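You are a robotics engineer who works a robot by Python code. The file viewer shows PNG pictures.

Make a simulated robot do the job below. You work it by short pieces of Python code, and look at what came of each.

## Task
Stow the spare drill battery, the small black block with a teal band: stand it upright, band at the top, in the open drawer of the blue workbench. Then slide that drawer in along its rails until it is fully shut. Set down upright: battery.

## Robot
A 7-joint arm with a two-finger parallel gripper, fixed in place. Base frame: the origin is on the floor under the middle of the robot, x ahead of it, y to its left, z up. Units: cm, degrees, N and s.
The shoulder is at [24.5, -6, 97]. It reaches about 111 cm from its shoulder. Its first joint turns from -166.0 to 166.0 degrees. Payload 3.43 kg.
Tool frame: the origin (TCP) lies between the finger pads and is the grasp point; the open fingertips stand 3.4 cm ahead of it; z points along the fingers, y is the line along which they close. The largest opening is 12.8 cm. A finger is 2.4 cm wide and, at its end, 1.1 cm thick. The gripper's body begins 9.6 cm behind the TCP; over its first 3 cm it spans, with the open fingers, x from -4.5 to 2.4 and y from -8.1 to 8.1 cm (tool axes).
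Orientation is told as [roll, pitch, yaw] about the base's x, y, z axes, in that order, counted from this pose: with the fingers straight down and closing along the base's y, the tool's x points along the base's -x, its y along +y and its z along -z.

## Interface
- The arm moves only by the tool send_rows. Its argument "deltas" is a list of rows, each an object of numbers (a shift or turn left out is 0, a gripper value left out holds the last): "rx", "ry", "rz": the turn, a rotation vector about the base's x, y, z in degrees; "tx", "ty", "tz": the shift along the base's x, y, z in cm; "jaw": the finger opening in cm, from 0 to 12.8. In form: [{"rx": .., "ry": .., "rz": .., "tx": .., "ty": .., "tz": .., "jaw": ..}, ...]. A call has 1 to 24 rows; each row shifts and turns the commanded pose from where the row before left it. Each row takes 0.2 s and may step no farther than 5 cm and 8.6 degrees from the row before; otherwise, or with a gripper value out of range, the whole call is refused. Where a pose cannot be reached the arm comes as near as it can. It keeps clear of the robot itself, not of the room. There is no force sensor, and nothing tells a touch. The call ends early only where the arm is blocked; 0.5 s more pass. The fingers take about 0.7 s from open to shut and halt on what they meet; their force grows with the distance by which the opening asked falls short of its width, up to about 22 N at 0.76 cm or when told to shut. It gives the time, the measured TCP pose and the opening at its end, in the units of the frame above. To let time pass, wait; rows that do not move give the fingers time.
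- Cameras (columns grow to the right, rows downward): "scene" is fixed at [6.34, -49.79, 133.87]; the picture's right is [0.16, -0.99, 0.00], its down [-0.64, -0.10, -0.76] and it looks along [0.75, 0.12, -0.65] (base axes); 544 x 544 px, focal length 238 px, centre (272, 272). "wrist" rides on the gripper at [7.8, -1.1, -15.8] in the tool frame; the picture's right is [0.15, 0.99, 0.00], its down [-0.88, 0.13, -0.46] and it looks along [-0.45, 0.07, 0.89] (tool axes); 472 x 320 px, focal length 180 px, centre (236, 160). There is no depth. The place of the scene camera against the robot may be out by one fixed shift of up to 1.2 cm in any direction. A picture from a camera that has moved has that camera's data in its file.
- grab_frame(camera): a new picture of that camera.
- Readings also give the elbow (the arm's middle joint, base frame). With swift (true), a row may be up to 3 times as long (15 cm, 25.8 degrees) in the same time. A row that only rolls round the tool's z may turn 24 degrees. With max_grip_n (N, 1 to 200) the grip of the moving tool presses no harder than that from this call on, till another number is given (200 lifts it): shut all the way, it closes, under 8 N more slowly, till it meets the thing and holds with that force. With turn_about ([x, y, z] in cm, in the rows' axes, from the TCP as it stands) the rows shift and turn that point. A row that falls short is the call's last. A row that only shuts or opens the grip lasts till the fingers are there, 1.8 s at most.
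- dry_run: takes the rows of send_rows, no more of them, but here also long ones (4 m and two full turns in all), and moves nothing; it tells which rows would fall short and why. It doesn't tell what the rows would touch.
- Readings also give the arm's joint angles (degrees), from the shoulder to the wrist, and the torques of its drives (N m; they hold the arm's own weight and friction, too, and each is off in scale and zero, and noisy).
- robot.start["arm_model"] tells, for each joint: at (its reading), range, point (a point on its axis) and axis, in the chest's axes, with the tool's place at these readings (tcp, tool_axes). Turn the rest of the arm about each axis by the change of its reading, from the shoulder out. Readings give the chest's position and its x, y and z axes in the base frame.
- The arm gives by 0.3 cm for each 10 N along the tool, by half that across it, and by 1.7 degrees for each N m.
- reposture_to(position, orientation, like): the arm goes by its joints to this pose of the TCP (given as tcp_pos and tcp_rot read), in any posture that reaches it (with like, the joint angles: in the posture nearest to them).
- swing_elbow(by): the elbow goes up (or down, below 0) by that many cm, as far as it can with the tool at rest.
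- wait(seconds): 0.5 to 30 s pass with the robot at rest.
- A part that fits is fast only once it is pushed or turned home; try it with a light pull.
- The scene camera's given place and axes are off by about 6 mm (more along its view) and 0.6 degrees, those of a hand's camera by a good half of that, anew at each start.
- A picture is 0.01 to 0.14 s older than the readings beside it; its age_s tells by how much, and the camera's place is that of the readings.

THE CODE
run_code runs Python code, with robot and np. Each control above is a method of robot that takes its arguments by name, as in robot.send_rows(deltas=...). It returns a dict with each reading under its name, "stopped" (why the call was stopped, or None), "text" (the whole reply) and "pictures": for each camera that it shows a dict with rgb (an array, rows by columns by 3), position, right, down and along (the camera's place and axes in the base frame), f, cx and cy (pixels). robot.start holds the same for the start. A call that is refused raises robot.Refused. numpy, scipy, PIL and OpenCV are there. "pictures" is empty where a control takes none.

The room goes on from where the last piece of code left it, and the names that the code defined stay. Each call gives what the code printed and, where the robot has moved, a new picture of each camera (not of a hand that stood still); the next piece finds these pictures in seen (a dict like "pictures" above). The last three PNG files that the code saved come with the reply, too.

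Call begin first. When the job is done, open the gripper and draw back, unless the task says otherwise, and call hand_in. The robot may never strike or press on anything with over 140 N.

Request:
begin()

```text
The code runs in /workdir/runs/start0.
t: 0.0
tcp_pos: [40.7, -24.12, 111.46]
tcp_rot: [0.0, 0.1, 0.1]
opening: 12.79
joint angles: [38.8, -27.9, -5.0, 126.5, 11.2, 80.5, -54.4]
joint torques: [1.28, -1.43, -1.17, -10.8, 0.13, 0.04, 0.21]
elbow: [10.33, 5.13, 139.0]
chest position: [25.86, 0.02, 96.66]
chest axes: [[0.9999, -0.0003, -0.0136], [0.0003, 1.0, 0.0], [0.0136, 0.0, 0.9999]]
at 0 s; pictures: scene, wrist
```

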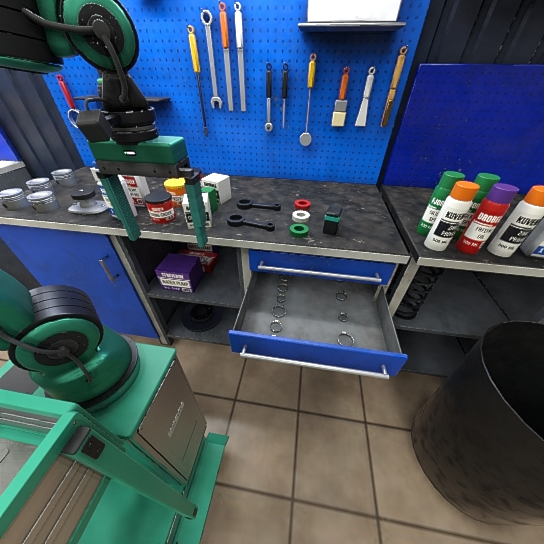

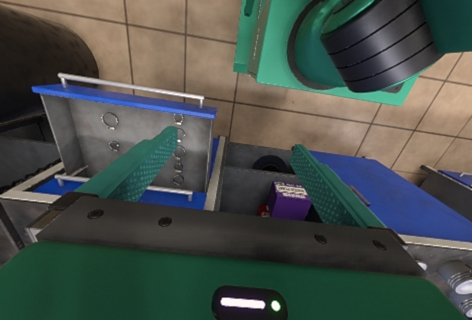

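```python
from PIL import Image
import numpy as np
print(robot.start.keys())
for k,v in robot.start.items():
    if k not in ('pictures',): print(k, v)
for c,p in robot.start['pictures'].items():
    print(c,{k:v for k,v in p.items() if k!='rgb'})
def crop(p,box,scale,name):
    im=Image.fromarray(p['rgb']).crop(box)
    im=im.resize((int(im.width*scale),int(im.height*scale)),Image.BICUBIC); im.save(name)
S0=robot.start['pictures']['scene'];W0=robot.start['pictures']['wrist']
crop(S0,(210,170,430,390),5,'a.png')
crop(S0,(310,195,360,245),16,'b.png')
crop(W0,(0,50,260,250),4,'c.png')
```

```text
dict_keys(['stopped', 'text', 't', 'tcp_pos', 'tcp_rot', 'opening', 'joint angles', 'joint torques', 'elbow', 'chest position', 'chest axes', 'pictures', 'arm_model'])
stopped None
text t: 0.0
tcp_pos: [40.7, -24.12, 111.46]
tcp_rot: [0.0, 0.1, 0.1]
opening: 12.79
joint angles: [38.8, -27.9, -5.0, 126.5, 11.2, 80.5, -54.4]
joint torques: [1.28, -1.43, -1.17, -10.8, 0.13, 0.04, 0.21]
elbow: [10.33, 5.13, 139.0]
chest position: [25.86, 0.02, 96.66]
chest axes: [[0.9999, -0.0003, -0.0136], [0.0003, 1.0, 0.0], [0.0136, 0.0, 0.9999]]
t 0.0
tcp_pos [40.7, -24.12, 111.46]
tcp_rot [0.0, 0.1, 0.1]
opening 12.79
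joint angles [38.8, -27.9, -5.0, 126.5, 11.2, 80.5, -54.4]
joint torques [1.28, -1.43, -1.17, -10.8, 0.13, 0.04, 0.21]
elbow [10.33, 5.13, 139.0]
chest position [25.86, 0.02, 96.66]
chest axes [[0.9999, -0.0003, -0.0136], [0.0003, 1.0, 0.0], [0.0136, 0.0, 0.9999]]
arm_model {'at': [38.84, -27.88, -5.01, 126.5, 11.22, 80.54, -54.37], 'range': [[-164.0, 164.0], [-84.0, 118.0], [-147.0, 147.0], [2.0, 147.0], [-84.0, 84.0], [-115.0, 115.0], [-172.0, 172.0]], 'point': [[-1.12, -6.0, -14.65], [-1.32, -6.0, 0.35], [-6.47, -1.99, 12.36], [-15.89, 4.8, 42.37], [7.48, -17.15, 41.97], [12.47, -24.07, 40.68], [12.66, -24.07, 33.69]], 'axis': [[0.0136, 0.0, -0.9999], [0.6271, 0.7789, 0.0085], [-0.3762, 0.2933, 0.8789], [0.6843, 0.7274, 0.0502], [-0.0691, 0.1332, -0.9887], [0.8125, 0.5826, 0.0217], [0.027, -0.0004, -0.9996]], 'slides': [False, False, False, False, False, False, False], 'tcp': [13.15, -24.08, 15.59], 'tool_axes': [[-0.9996, -0.0002, -0.027], [-0.0001, 1.0, -0.0004], [0.027, -0.0004, -0.9996]]}
scene {'position': array([  6.34, -49.79, 133.87]), 'right': array([ 0.1558, -0.9878,  0.    ]), 'down': array([-0.6389, -0.1007, -0.7627]), 'along': array([ 0.7534,  0.1188, -0.6468]), 'f': 237.6, 'cx': 272.0, 'cy': 272.0, 'age_s': 0.042}
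wrist {'position': array([ 33.02, -25.17, 127.25]), 'right': array([-0.1472,  0.9891, -0.0012]), 'down': array([0.8813, 0.1317, 0.454 ]), 'along': array([ 0.4492,  0.0657, -0.8911]), 'f': 179.6, 'cx': 236.0, 'cy': 160.0, 'age_s': 0.046}
at 0 s; pictures: a.png, b.png, c.png
```

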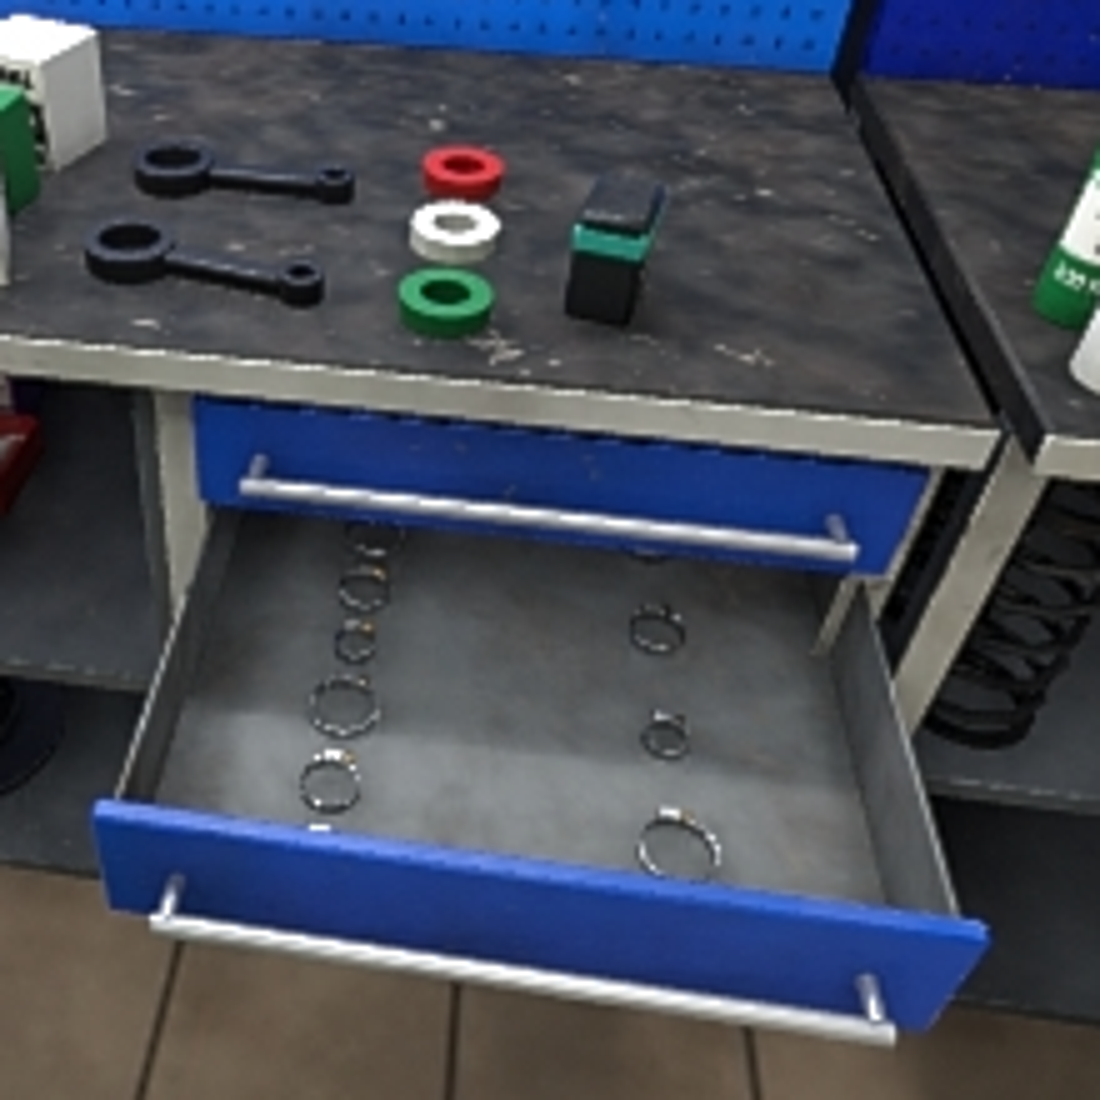

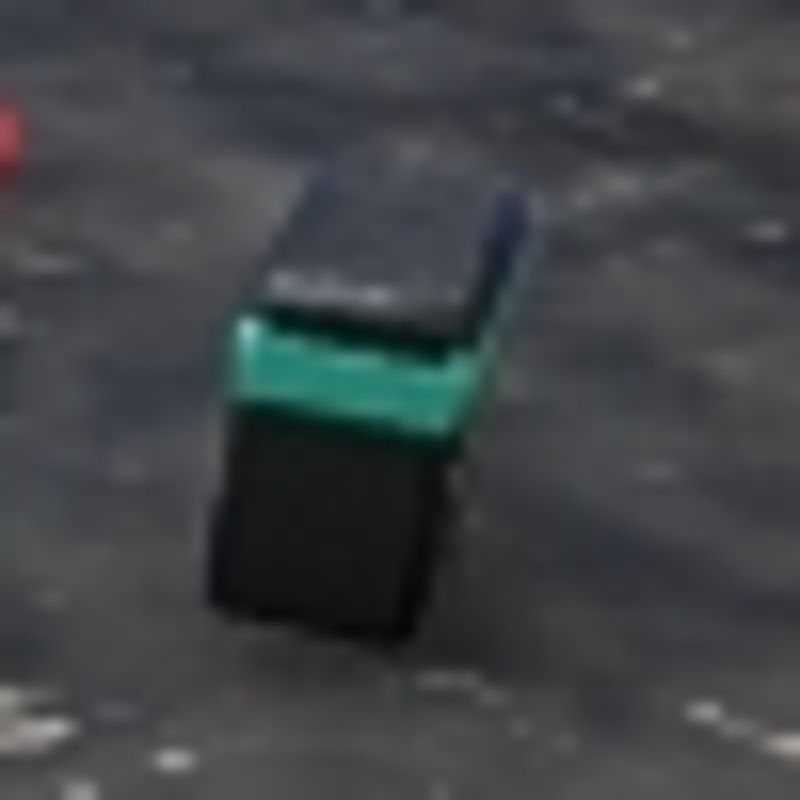

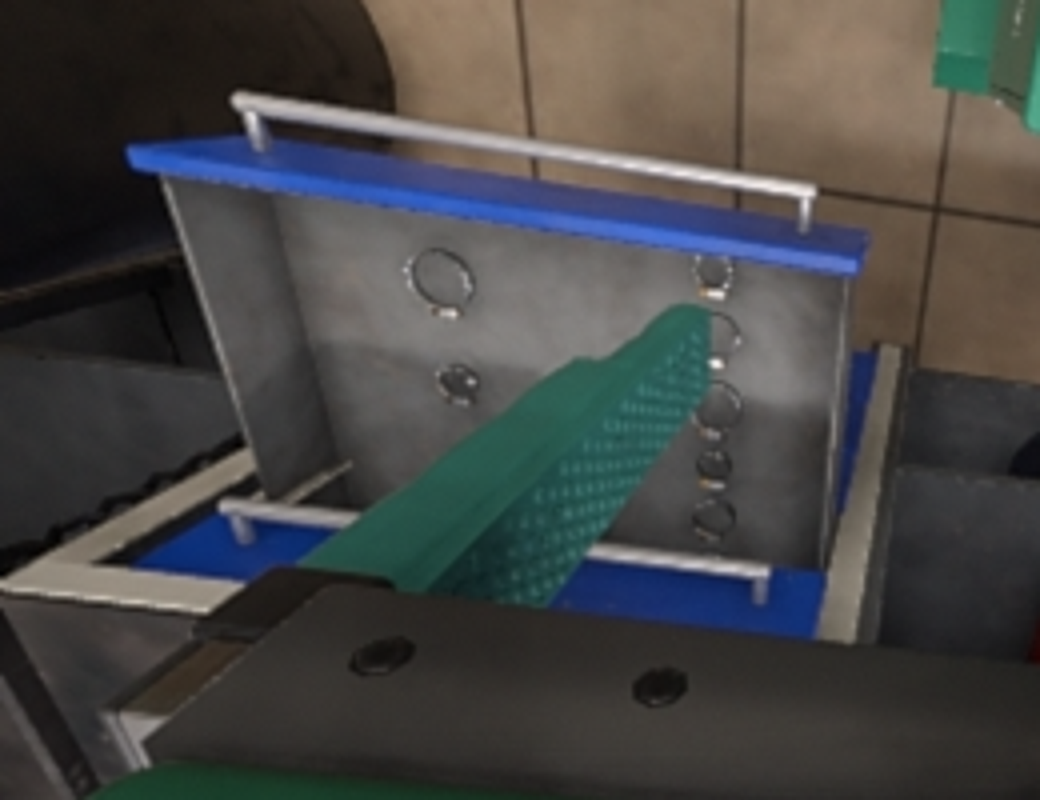

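```python
from scipy.spatial.transform import Rotation as R
def ray(p,u,v):
    d=p['along']+p['right']*(u-p['cx'])/p['f']+p['down']*(v-p['cy'])/p['f']
    return np.array(p['position'],float),d/np.linalg.norm(d)
def tri(*obs):
    A=np.zeros((3,3));b=np.zeros(3);rs=[]
    for p,u,v in obs:
        o,d=ray(p,u,v);M=np.eye(3)-np.outer(d,d);A+=M;b+=M@o;rs.append((o,M))
    x=np.linalg.solve(A,b)
    return x.round(2),[round(float(np.linalg.norm(M@(x-o))),2) for o,M in rs]
def onz(p,u,v,z):
    o,d=ray(p,u,v);return (o+d*(z-o[2])/d[2]).round(2)
def proj(p,X):
    d=np.array(X)-p['position'];z=d@p['along']
    return np.array([p['cx']+p['f']*(d@p['right'])/z,p['cy']+p['f']*(d@p['down'])/z])
s=lambda u,v:(S0,210+u/5,170+v/5)
w=lambda u,v:(W0,u/4,50+v/4)
print('front top R',tri(s(988,928),w(128,150)))
print('front top L',tri(s(95,808),w(862,258)))
print('handle R',tri(s(893,1035),w(234,100)))
print('handle L',tri(s(152,922),w(815,192)))
print('up handle R',tri(s(857,550),w(220,506)))
print('up handle L',tri(s(241,485),w(770,571)))
print('ring big',tri(s(678,848),w(440,280)))
print('ring small',tri(s(665,738),w(458,383)))
print('ring l',tri(s(355,643),w(714,465)))
print('bench corner',tri(s(1002,432),w(0,588)))
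```

```text
front top R (array([ 46.29, -80.85,  73.98]), [0.45, 0.45])
front top L (array([ 46.35, -29.89,  73.79]), [0.6, 0.6])
handle R (array([ 42.5 , -76.89,  68.71]), [0.1, 0.1])
handle L (array([ 42.81, -34.18,  68.48]), [0.25, 0.25])
up handle R (array([ 71.54, -77.32,  79.21]), [0.08, 0.08])
up handle L (array([ 71.69, -34.24,  79.2 ]), [0.26, 0.26])
ring big (array([ 55.71, -66.9 ,  64.7 ]), [0.26, 0.26])
ring small (array([ 65.57, -66.88,  64.41]), [0.07, 0.07])
ring l (array([ 71.  , -43.01,  64.67]), [0.3, 0.3])
bench corner (array([ 72.97, -83.62,  88.84]), [0.14, 0.14])
at 0 s; pictures: none, as the robot has not moved
```

```python
b=lambda u,v:(310+u/16,195+v/16)
for z in (88,89):
    print(z,onz(S0,*b(208,605),z),onz(S0,*b(408,643),z))
    print(' edge',onz(S0,210,170+337/5,z),onz(S0,210+1002/5,170+432/5,z))
for z in (95,96,97,98):
    print(z,[onz(S0,*b(*q),z) for q in [(235,320),(478,358),(540,190),(315,155)]])
def Rtool(rot):
    return R.from_euler('xyz',rot,degrees=True).as_matrix()@np.diag([-1,1,-1.])
print(Rtool([0,0,0]))
```

```text
88 [ 84.89 -56.54  88.  ] [ 83.92 -61.03  88.  ]
 edge [ 75.33 -16.29  88.  ] [ 74.45 -84.38  88.  ]
89 [ 83.18 -56.39  89.  ] [ 82.22 -60.79  89.  ]
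 edge [ 73.83 -17.02  89.  ] [ 72.97 -83.63  89.  ]
95 [array([ 85.22, -56.17,  95.  ]), array([ 84.24, -61.35,  95.  ]), array([ 92.97, -63.28,  95.  ]), array([ 94.08, -58.14,  95.  ])]
96 [array([ 83.19, -56.  ,  96.  ]), array([ 82.23, -61.05,  96.  ]), array([ 90.74, -62.93,  96.  ]), array([ 91.82, -57.92,  96.  ])]
97 [array([ 81.16, -55.84,  97.  ]), array([ 80.23, -60.76,  97.  ]), array([ 88.51, -62.58,  97.  ]), array([ 89.56, -57.71,  97.  ])]
98 [array([ 79.13, -55.67,  98.  ]), array([ 78.22, -60.46,  98.  ]), array([ 86.28, -62.24,  98.  ]), array([ 87.31, -57.49,  98.  ])]
[[-1.  0.  0.]
 [ 0.  1.  0.]
 [ 0.  0. -1.]]
at 0 s; pictures: none, as the robot has not moved
```

```python
state={'r':robot.start}
def cur():
    r=state['r'];return np.array(r['tcp_pos'],float),Rtool(r['tcp_rot'])
def rows_to(pos,rot=None,step=4.0,astep=7.0,jaw=None,frm=None):
    p0,R0=frm if frm is not None else cur()
    R1=R0 if rot is None else (Rtool(rot) if np.shape(rot)==(3,) else rot)
    d=np.array(pos,float)-p0;rv=R.from_matrix(R1@R0.T).as_rotvec(degrees=True)
    n=max(1,int(np.ceil(max(np.linalg.norm(d)/step,np.linalg.norm(rv)/astep))))
    row=dict(tx=d[0]/n,ty=d[1]/n,tz=d[2]/n,rx=rv[0]/n,ry=rv[1]/n,rz=rv[2]/n)
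    row={k:float(v) for k,v in row.items()}
    if jaw is not None: row['jaw']=jaw
    return [dict(row) for _ in range(n)]
def show(r):
    print({k:r[k] for k in ('t','stopped','tcp_pos','tcp_rot','opening','joint angles','joint torques','elbow')})
def send(rows,**kw):
    for i in range(0,len(rows),24):
        r=robot.send_rows(deltas=rows[i:i+24],**kw);state['r']=r
        if r['stopped']: print(r['text']);break
    show(r);return r
def goto(pos,rot=None,step=4.0,astep=7.0,jaw=None,**kw):
    return send(rows_to(pos,rot,step,astep,jaw),**kw)
rows=rows_to([62,-56,114],[0,0,0])
print(robot.dry_run(deltas=rows)['text'])
r=send(rows)
print(r['text'])
```

```text
every row is in reach
{'t': 3.0, 'stopped': None, 'tcp_pos': [61.69, -56.04, 113.98], 'tcp_rot': [-0.1, 0.2, 0.1], 'opening': 12.79, 'joint angles': [56.3, 22.2, -0.9, 70.2, -17.0, 87.0, -40.2], 'joint torques': [1.86, -27.55, -1.6, -10.52, 0.06, -0.02, 0.17], 'elbow': [36.11, -23.53, 137.65]}
t: 3.0
tcp_pos: [61.69, -56.04, 113.98]
tcp_rot: [-0.1, 0.2, 0.1]
opening: 12.79
joint angles: [56.3, 22.2, -0.9, 70.2, -17.0, 87.0, -40.2]
joint torques: [1.86, -27.55, -1.6, -10.52, 0.06, -0.02, 0.17]
elbow: [36.11, -23.53, 137.65]
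joints allow a turn about the tool's z of: [310.0, -200.0]
chest position: [25.84, 0.02, 96.66]
chest axes: [[0.9999, -0.0003, -0.0137], [0.0003, 1.0, 0.0], [0.0137, 0.0, 0.9999]]
at 3 s; pictures: scene, wrist
```

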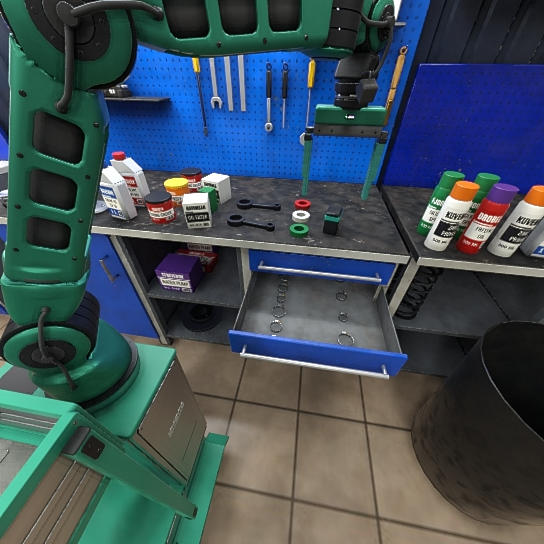

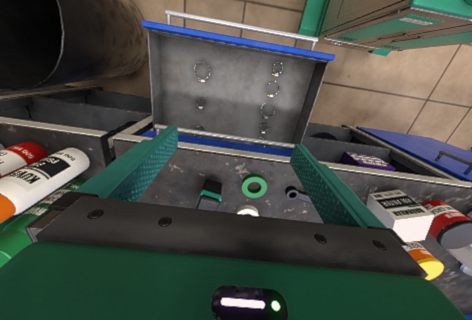

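```python
W1=seen['wrist'];S1=seen['scene']
crop(W1,(130,0,350,220),5,'a.png')
r=goto([80,-58.5,111],[0,0,0])
```

```text
{'t': 4.7, 'stopped': None, 'tcp_pos': [80.03, -58.44, 111.15], 'tcp_rot': [0.2, -0.1, -0.1], 'opening': 12.79, 'joint angles': [46.2, 48.0, 3.4, 29.3, -8.1, 102.3, -36.0], 'joint torques': [2.14, -38.13, -1.12, -10.16, 0.03, -0.02, 0.17], 'elbow': [50.1, -31.96, 124.33]}
at 5 s; pictures: scene, wrist, a.png
```

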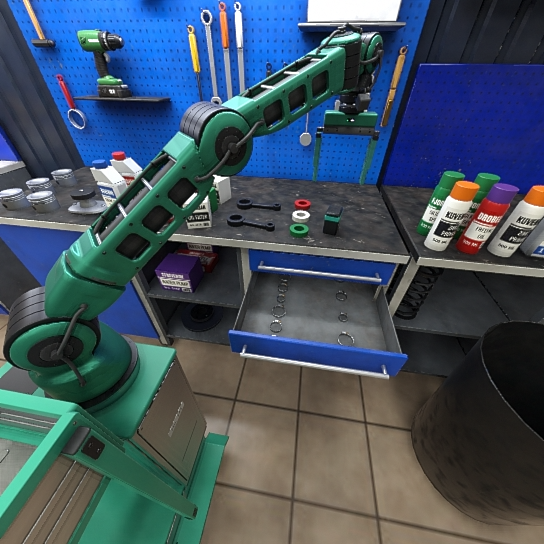

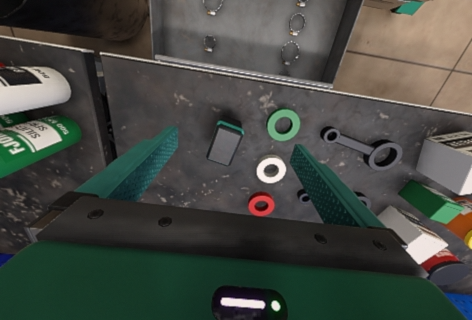

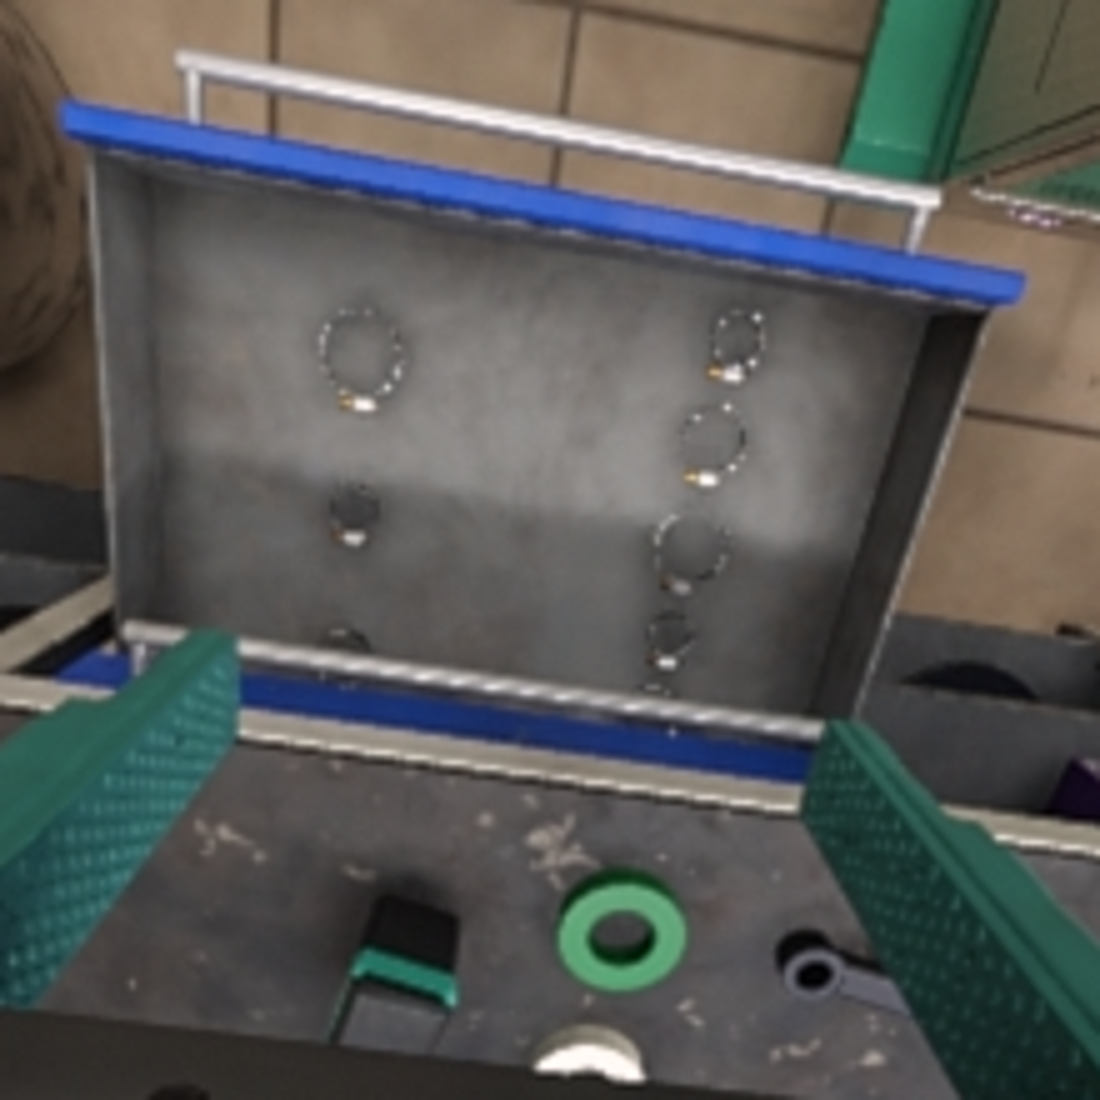

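```python
W2=seen['wrist'];S2=seen['scene']
crop(W2,(195,105,265,175),14,'a.png')
crop(W1,(180,160,250,230),14,'b.png')
crop(W2,(140,0,380,140),5,'c.png')
for W in (W1,W2): print({k:v for k,v in W.items() if k!='rgb'})
```

```text
{'position': array([ 54.28, -57.09, 129.94]), 'right': array([-0.147 ,  0.9891, -0.001 ]), 'down': array([0.8815, 0.1315, 0.4535]), 'along': array([ 0.4487,  0.0657, -0.8913]), 'f': 179.6, 'cx': 236.0, 'cy': 160.0, 'age_s': 0.035}
{'position': array([ 72.33, -59.49, 127.01]), 'right': array([-0.1455,  0.9894,  0.003 ]), 'down': array([0.8796, 0.1279, 0.4581]), 'along': array([ 0.4529,  0.0693, -0.8888]), 'f': 179.6, 'cx': 236.0, 'cy': 160.0, 'age_s': 0.038}
at 5 s; pictures: a.png, b.png, c.png
```

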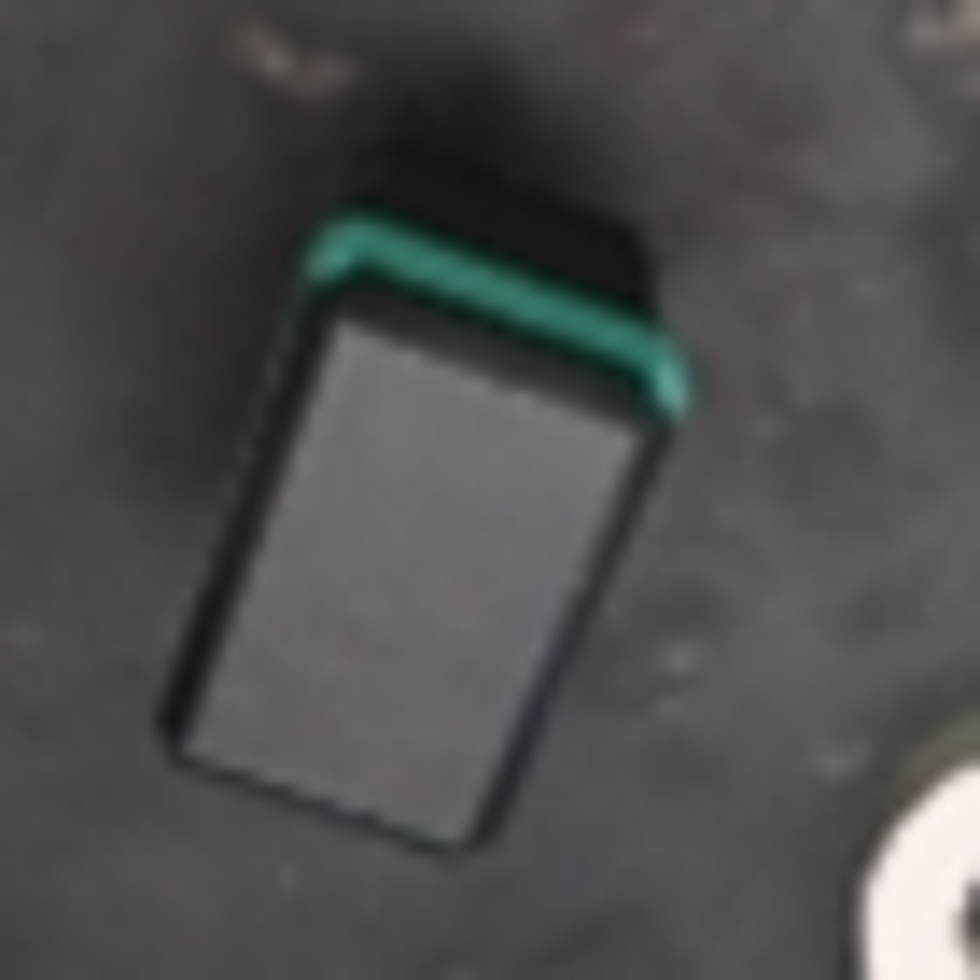

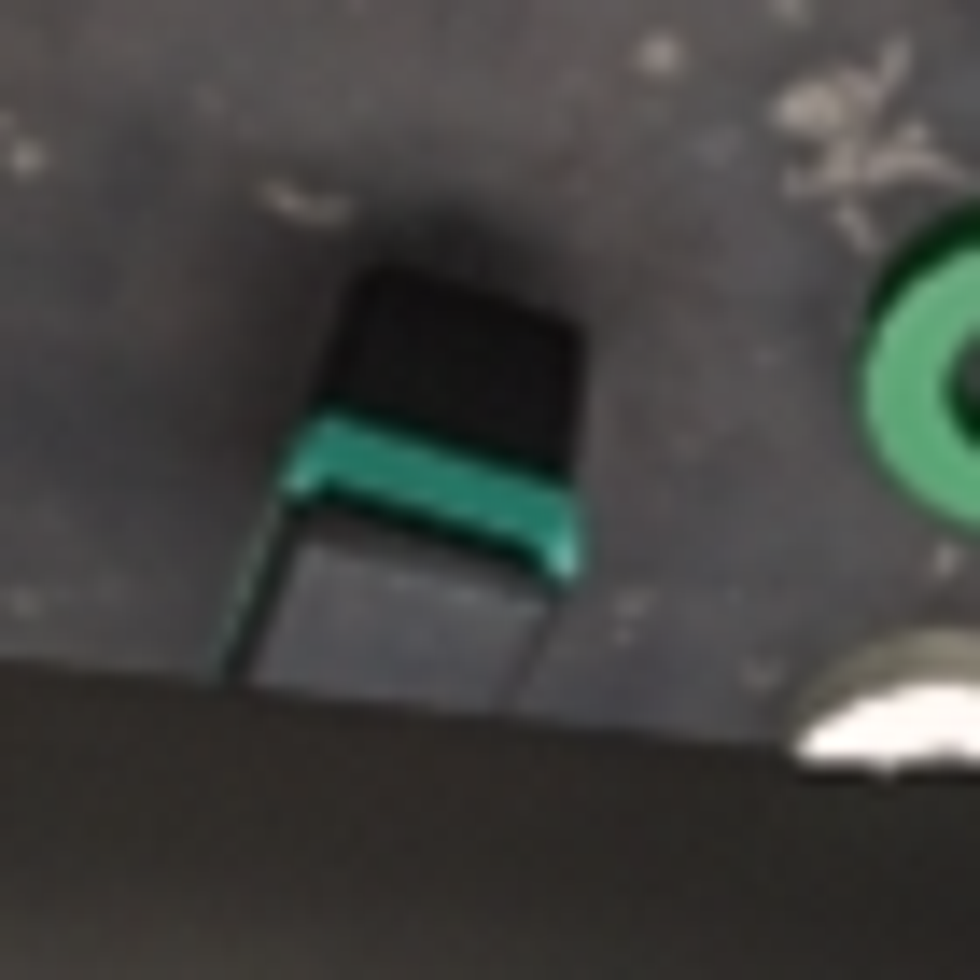

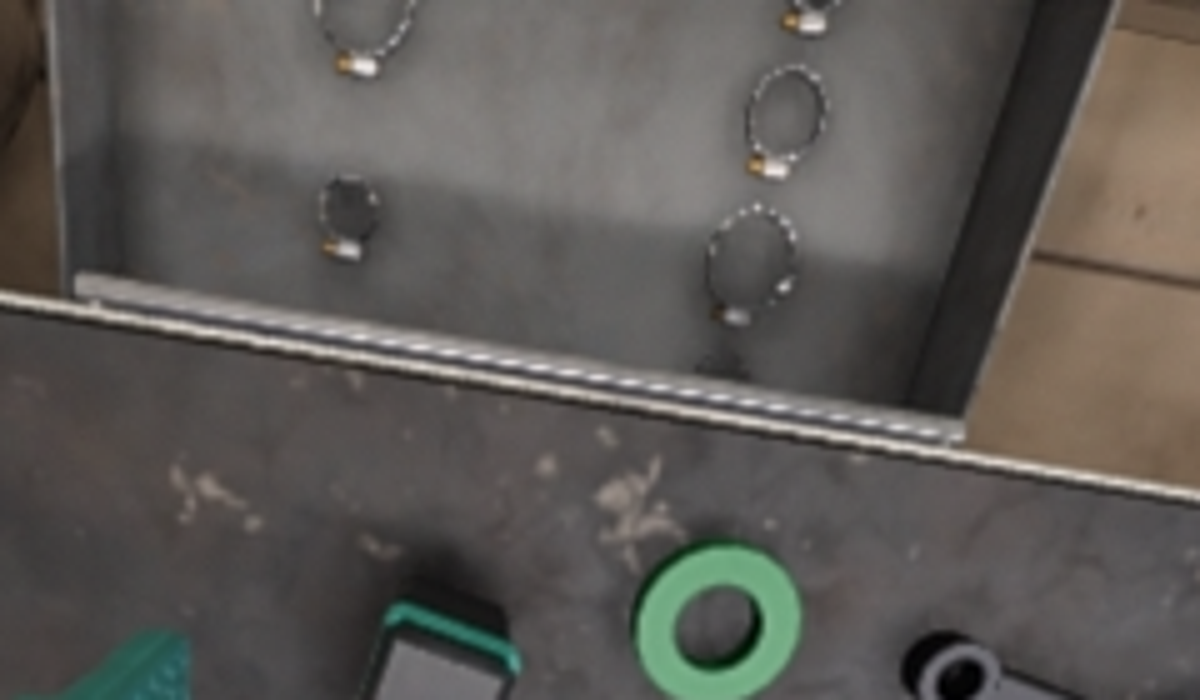

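```python
a2=lambda u,v:(W2,195+u/14,105+v/14)
a1=lambda u,v:(W1,180+u/14,160+v/14)
c2=lambda u,v:(W2,140+u/5,v/5)
c1=lambda u,v:(W1,130+u/5,v/5)
sb=lambda u,v:(S0,)+b(u,v)
print('top front R',tri(a2(338,318),a1(302,541)))
print('top front L',tri(a2(642,432),a1(550,607)))
print('band R',tri(a2(322,265),a1(297,478)),tri(a2(322,265),a1(297,478),sb(470,365)))
print('band L',tri(a2(675,392),a1(565,558)),tri(a2(675,392),a1(565,558),sb(245,328)))
print('bench mark',tri(a2(272,60),a1(287,200)),tri(c2(545,465),a1(658,52)),tri(a2(680,660),a1(632,603)))
print('green',tri(c2(718,625),c1(622,935)),tri(c2(718,625),c1(622,935),s(446,291)))
print('screw',tri(c2(360,66),c1(361,404)),tri(c2(345,248),c1(352,537)),tri(c2(772,168),c1(706,479)),tri(c2(808,22),c1(731,373)))
print('up handle',tri(c2(77,284),c1(125,631)))
print('front',tri(c1(62,115),w(128,150)),tri(c1(1025,288),w(862,258)))
print('handle',tri(c1(178,62),w(234,100),s(893,1035)),tri(c1(940,197),w(815,192),s(152,922)))
for z in (96,96.5,97):
    P=np.array([onz(*a2(*q),z) for q in [(338,318),(642,432),(462,848),(182,748)]])
    print(z,P.tolist(),P.mean(0),np.degrees(np.arctan2(*(P[2]+P[3]-P[0]-P[1])[[1,0]])),np.linalg.norm(P[0]-P[1]),np.linalg.norm(P[2]-P[1]))
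```

```text
top front R (array([ 81.79, -60.98,  97.2 ]), [0.06, 0.06])
top front L (array([ 82.84, -56.92,  96.86]), [0.06, 0.06])
band R (array([ 81.54, -61.3 ,  95.92]), [0.05, 0.05]) (array([ 81.45, -61.13,  96.16]), [0.11, 0.22, 0.32])
band L (array([ 82.51, -56.65,  96.  ]), [0.07, 0.07]) (array([ 82.5 , -56.5 ,  96.09]), [0.09, 0.23, 0.32])
bench mark (array([ 80.65, -62.77,  88.79]), [0.07, 0.07]) (array([ 76.45, -56.17,  88.74]), [0.04, 0.04]) (array([ 89.52, -55.08,  88.74]), [0.03, 0.03])
green (array([ 81.37, -48.11,  90.57]), [0.05, 0.05]) (array([ 81.25, -48.05,  91.02]), [0.14, 0.24, 0.36])
screw (array([ 59.71, -68.1 ,  62.38]), [0.04, 0.04]) (array([ 68.71, -68.18,  62.69]), [0.0, 0.0]) (array([ 60.98, -43.5 ,  62.65]), [0.02, 0.02]) (array([ 54.07, -43.37,  62.28]), [0.0, 0.0])
up handle (array([ 72.87, -78.61,  77.95]), [0.05, 0.05])
front (array([ 46.99, -83.68,  70.52]), [0.26, 0.26]) (array([ 47.03, -29.55,  70.38]), [0.33, 0.33])
handle (array([ 43.19, -78.03,  67.27]), [0.47, 0.53, 0.49]) (array([ 43.19, -34.31,  67.42]), [0.34, 0.41, 0.4])
96 [[82.18, -60.98, 96.0], [83.12, -56.92, 96.0], [89.58, -58.45, 96.0], [88.57, -62.48, 96.0]] [ 85.8625 -59.7075  96.    ] -13.267854500208216 4.167397269279707 6.638712224520651
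96.5 [[82.02, -60.95, 96.5], [82.95, -56.96, 96.5], [89.3, -58.47, 96.5], [88.31, -62.43, 96.5]] [ 85.645  -59.7025  96.5   ] -13.308717116575757 4.096950085124303 6.52706672250253
97 [[81.86, -60.93, 97.0], [82.77, -57.0, 97.0], [89.03, -58.49, 97.0], [88.05, -62.38, 97.0]] [ 85.4275 -59.7     97.    ] -13.286682746218837 4.033980664306659 6.434881506290545
at 5 s; pictures: none, as the robot has not moved
```

```python
rows=rows_to([85.5,-59.7,103],[0,0,-13.3],step=2.5,astep=4,jaw=9.0)
d=robot.dry_run(deltas=rows)['text'];print(d)
if 'every row is in reach' in d:
    r=send(rows)
    W3=seen['wrist'] if False else r['pictures'].get('wrist')
```

```text
would fall short: row 4 (row 4: the arm is stretched; short by 2.5 cm and 3.0 degrees; no clear posture reaches the last pose from here; it does with the tool turned by [-7.0, -29.0, 0.0] degrees about the base axes)
at 5 s; pictures: scene, wrist
```

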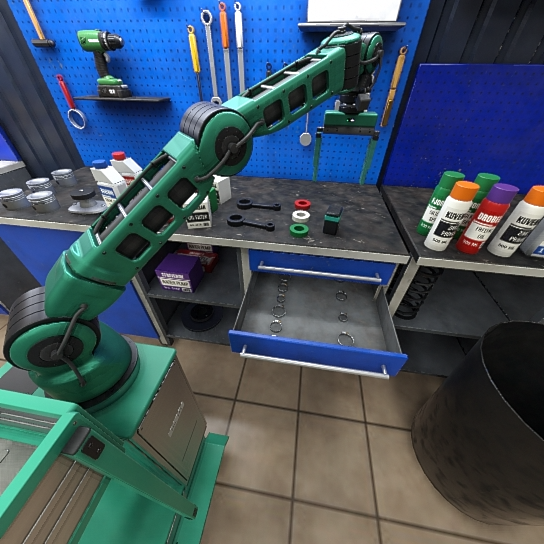

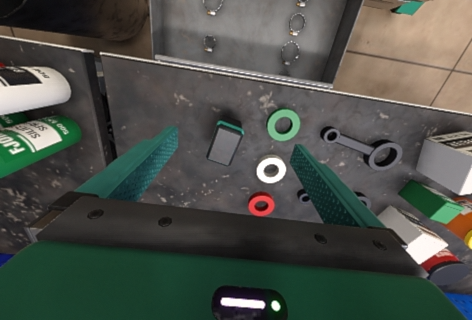

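```python
for pit in (-10,-15,-20):
    Rg=Rtool([0,pit,-13.3])
    g=np.array([85.3,-59.65,93.8])
    pre=g-Rg[:,2]*9
    rows=rows_to(pre,Rg,step=4)+rows_to(g,Rg,frm=(pre,Rg))+rows_to(g+[0,0,7],Rg,frm=(g,Rg))
    print(pit,Rg.round(2).tolist(),pre,robot.dry_run(deltas=rows)['text'])
```

```text
-10 [[-0.96, 0.23, 0.17], [0.23, 0.97, -0.04], [-0.17, 0.0, -0.98]] [ 83.77908336 -59.29047054 102.66326978] every row is in reach
-15 [[-0.94, 0.23, 0.25], [0.22, 0.97, -0.06], [-0.26, 0.0, -0.97]] [ 83.03310496 -59.11412872 102.49333244] every row is in reach
-20 [[-0.91, 0.23, 0.33], [0.22, 0.97, -0.08], [-0.34, -0.0, -0.94]] [ 82.304379   -58.9418652  102.25723359] every row is in reach
at 5 s; pictures: scene, wrist
```

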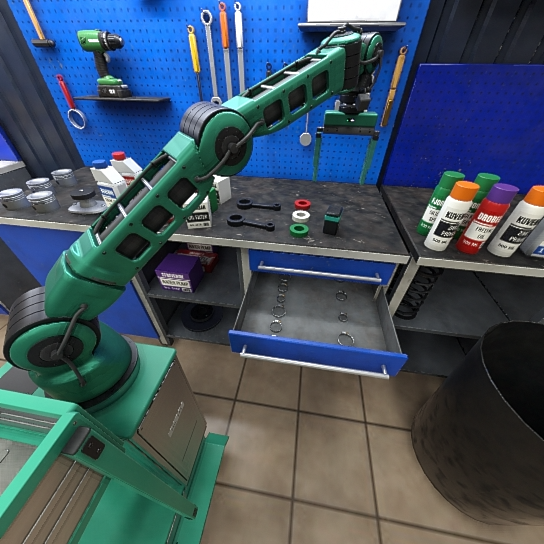

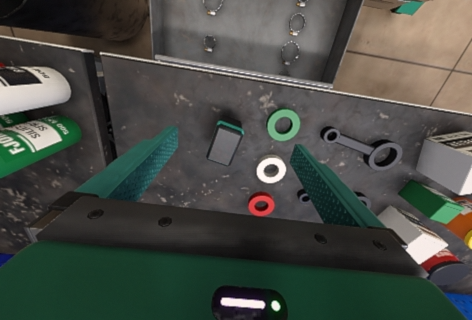

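```python
Rg=Rtool([0,-15,-13.3])
g=np.array([85.3,-59.65,93.8])
pre=g-Rg[:,2]*9
r=goto(pre,Rg,step=2,astep=4,jaw=9.0)
W3=robot.grab_frame(camera='wrist')['pictures']['wrist'];S3=robot.grab_frame(camera='scene')['pictures']['scene']
crop(W3,(170,70,310,210),7,'a.png')
crop(S3,(290,130,390,250),8,'b.png')
```

```text
{'t': 6.2, 'stopped': None, 'tcp_pos': [83.17, -59.21, 102.66], 'tcp_rot': [0.0, -15.2, -13.3], 'opening': 9.0, 'joint angles': [51.4, 39.0, 10.1, 60.3, -5.4, 67.5, -25.8], 'joint torques': [2.06, -35.53, -0.53, -10.74, -0.18, -0.31, 0.14], 'elbow': [45.13, -30.65, 129.76]}
at 6 s; pictures: scene, wrist, a.png, b.png
```

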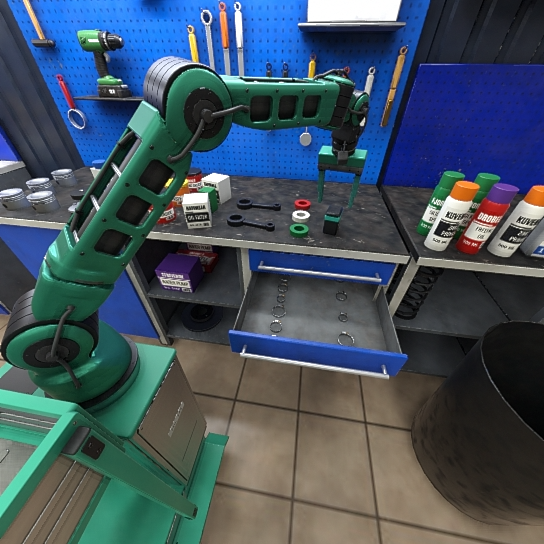

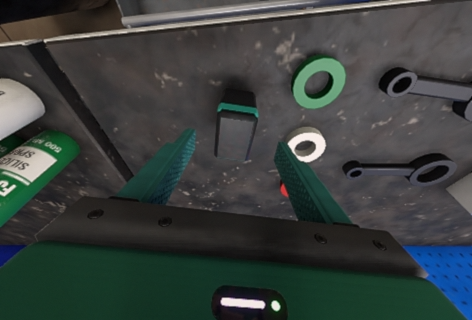

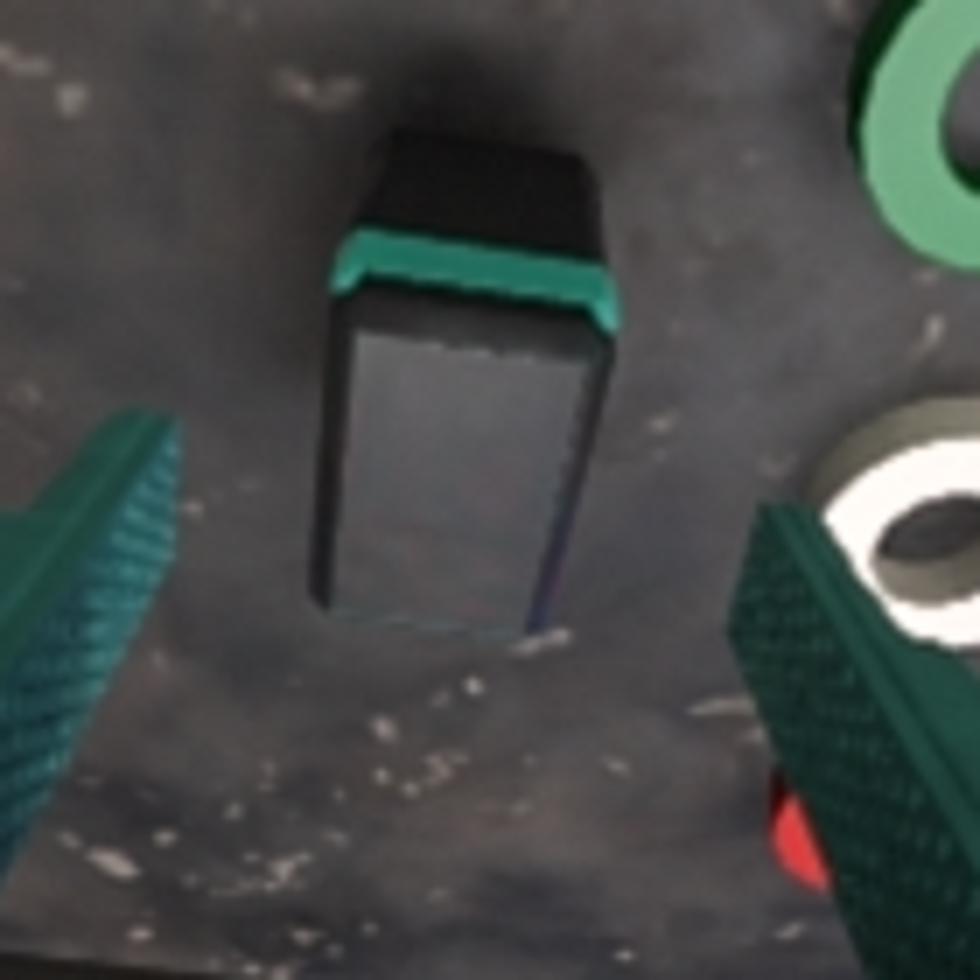

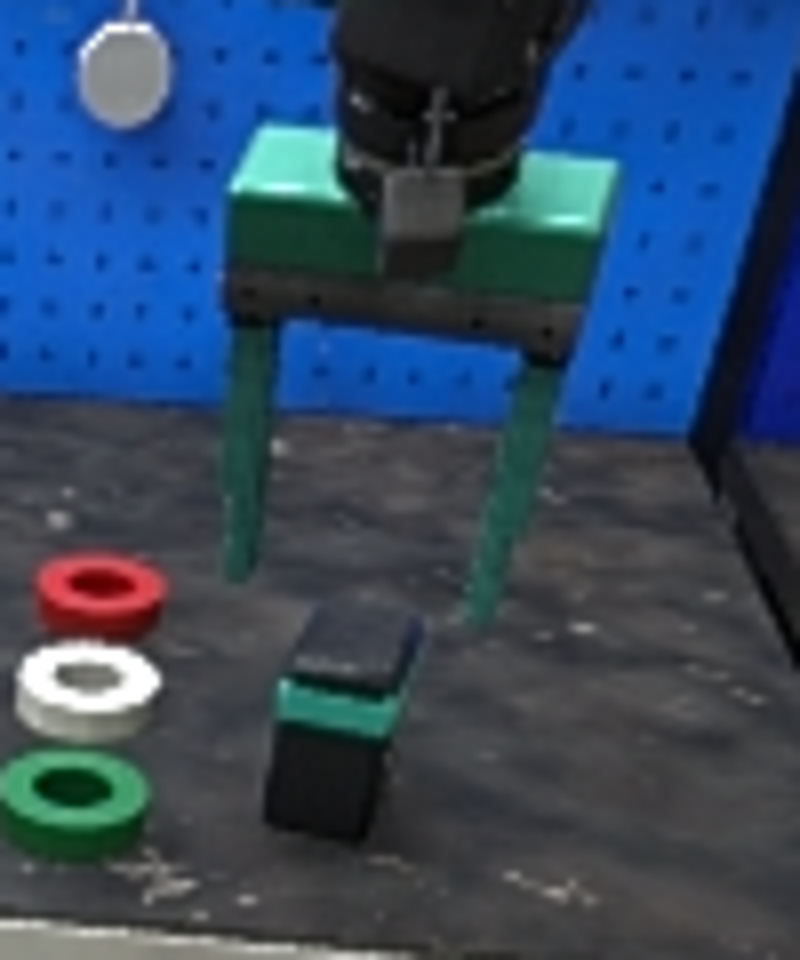

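```python
a3=lambda u,v:(W3,170+u/7,70+v/7)
print(tri(a2(338,318),a1(302,541),a3(357,332)))
print(tri(a2(642,432),a1(550,607),a3(590,362)))
print(tri(a2(462,848),a3(525,636)),tri(a2(182,748),a3(330,613)))
print('bench',tri(a2(272,60),a1(287,200),a3(300,88)),tri(a2(680,660),a1(632,603),a3(660,424)))
for z in (96.5,97):
    P=np.array([onz(*a3(*q),z) for q in [(357,332),(590,362),(525,636),(330,613)]])
    print(z,P.tolist(),P.mean(0),np.degrees(np.arctan2(*(P[2]+P[3]-P[0]-P[1])[[1,0]])),np.linalg.norm(P[0]-P[1]),np.linalg.norm(P[2]-P[1]))
print('bottom',onz(*a3(395,130),88.75),onz(*a3(580,153),88.75))
p,Rc=cur()
for sy in (-1,1):
  for sx in (1,-1):
    X=p+Rc@np.array([sx*1.0,sy*4.5,3.4]);print(sy,sx,(proj(W3,X)-[170,70])*7,(proj(S3,X)-[290,130])*8)
```

```text
(array([ 81.76, -60.95,  97.13]), [0.06, 0.11, 0.12])
(array([ 82.77, -56.97,  96.84]), [0.06, 0.13, 0.15])
(array([ 89.48, -58.5 ,  96.17]), [0.04, 0.04]) (array([ 88.28, -62.45,  96.54]), [0.03, 0.03])
bench (array([ 80.53, -62.75,  88.9 ]), [0.11, 0.08, 0.13]) (array([ 89.48, -55.09,  88.65]), [0.09, 0.08, 0.16])
96.5 [[81.98, -61.0, 96.5], [82.83, -57.05, 96.5], [89.16, -58.52, 96.5], [88.3, -62.48, 96.5]] [ 85.5675 -59.7625  96.5   ] -13.126863018727372 4.040420770167386 6.498445968075752
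97 [[81.71, -60.91, 97.0], [82.54, -57.06, 97.0], [88.7, -58.5, 97.0], [87.86, -62.35, 97.0]] [ 85.2025 -59.705   97.    ] -13.167858971922946 3.9384514723429027 6.326073031510145
bottom [ 81.46 -60.87  88.75] [ 82.25 -56.95  88.75]
-1 1 [179.9186722  429.15205507] [476.13603153 636.08846345]
-1 -1 [174.32769617 544.75750534] [485.70845997 605.10871471]
1 1 [736.24969517 507.30379795] [259.40818641 600.17256879]
1 -1 [707.30845536 616.24553682] [271.39561616 570.63192399]
at 6 s; pictures: none, as the robot has not moved
```

```python
g=np.array([85.3,-59.85,93.6])
r=goto(g,Rg,step=1.5,astep=4,jaw=9.0)
W4=r['pictures']['wrist'];S4=r['pictures']['scene']
crop(W4,(160,80,320,240),6,'a.png')
crop(S4,(290,150,390,250),8,'b.png')
```

```text
{'t': 8.1, 'stopped': None, 'tcp_pos': [85.21, -59.72, 93.36], 'tcp_rot': [0.0, -15.2, -13.3], 'opening': 9.0, 'joint angles': [49.5, 44.0, 8.1, 64.0, -5.2, 58.6, -26.2], 'joint torques': [1.77, -36.37, -0.54, -11.0, -0.16, -0.32, 0.15], 'elbow': [47.32, -32.03, 127.02]}
Traceback (most recent call last):
  File "code12", line 4, in <module>
    W4=r['pictures']['wrist'];S4=r['pictures']['scene']
       ~~~~~~~~~~~~~^^^^^^^^^
KeyError: 'wrist'
at 8 s; pictures: scene, wrist
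```

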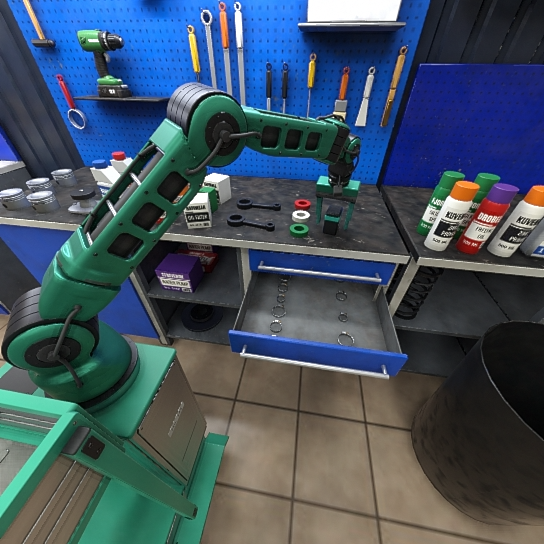

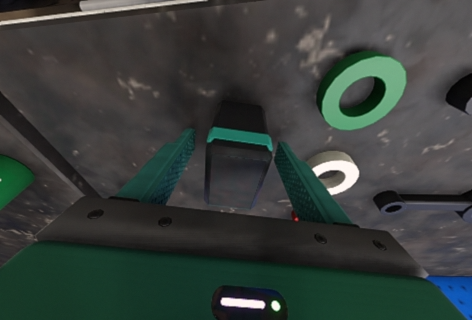

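```python
def grab():
    return robot.grab_frame(camera='wrist')['pictures']['wrist'],robot.grab_frame(camera='scene')['pictures']['scene']
W4=seen['wrist'];S4=seen['scene']
crop(W4,(160,80,320,240),6,'a.png')
crop(S4,(290,150,390,250),8,'b.png')
```

```text
at 8 s; pictures: a.png, b.png
```

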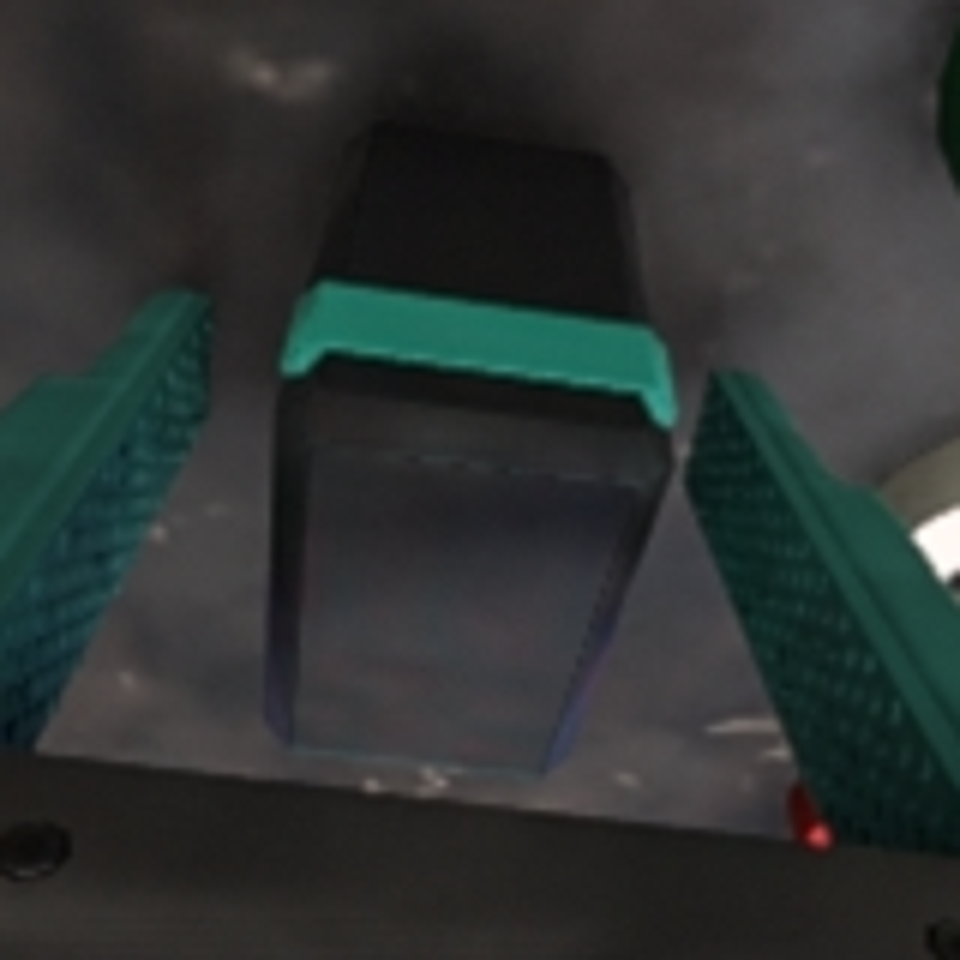

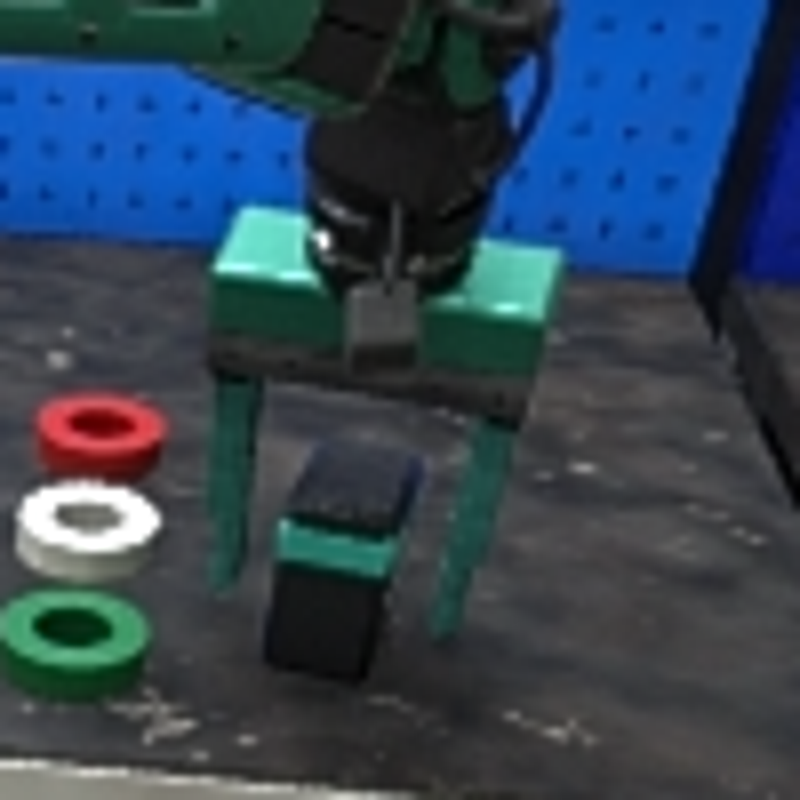

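```python
r=send([{'jaw':6.0}])
r=send([{'jaw':0.0}])
r=send([{}, {}])
GRASP=cur()
W5,S5=grab()
crop(W5,(160,80,320,240),6,'a.png')
crop(S5,(290,150,390,250),8,'b.png')
```

```text
{'t': 8.8, 'stopped': None, 'tcp_pos': [85.42, -59.69, 93.33], 'tcp_rot': [0.0, -15.1, -13.3], 'opening': 6.01, 'joint angles': [49.5, 44.2, 8.1, 63.8, -5.2, 58.7, -26.3], 'joint torques': [1.59, -37.04, -0.35, -10.72, -0.15, -0.25, 0.21], 'elbow': [47.21, -31.73, 126.78]}
{'t': 10.0, 'stopped': None, 'tcp_pos': [85.46, -59.71, 93.35], 'tcp_rot': [0.0, -15.0, -13.4], 'opening': 4.98, 'joint angles': [49.4, 44.2, 8.0, 63.6, -5.2, 58.9, -26.3], 'joint torques': [1.85, -36.96, 0.26, -11.1, -0.42, -0.53, 0.21], 'elbow': [47.21, -31.73, 126.78]}
{'t': 10.6, 'stopped': None, 'tcp_pos': [85.41, -59.68, 93.35], 'tcp_rot': [0.0, -15.0, -13.4], 'opening': 4.98, 'joint angles': [49.4, 44.1, 8.0, 63.8, -5.2, 58.8, -26.2], 'joint torques': [1.01, -36.42, 0.07, -10.42, -0.28, -0.33, 0.2], 'elbow': [47.51, -31.8, 127.0]}
at 11 s; pictures: scene, wrist, a.png, b.png
```

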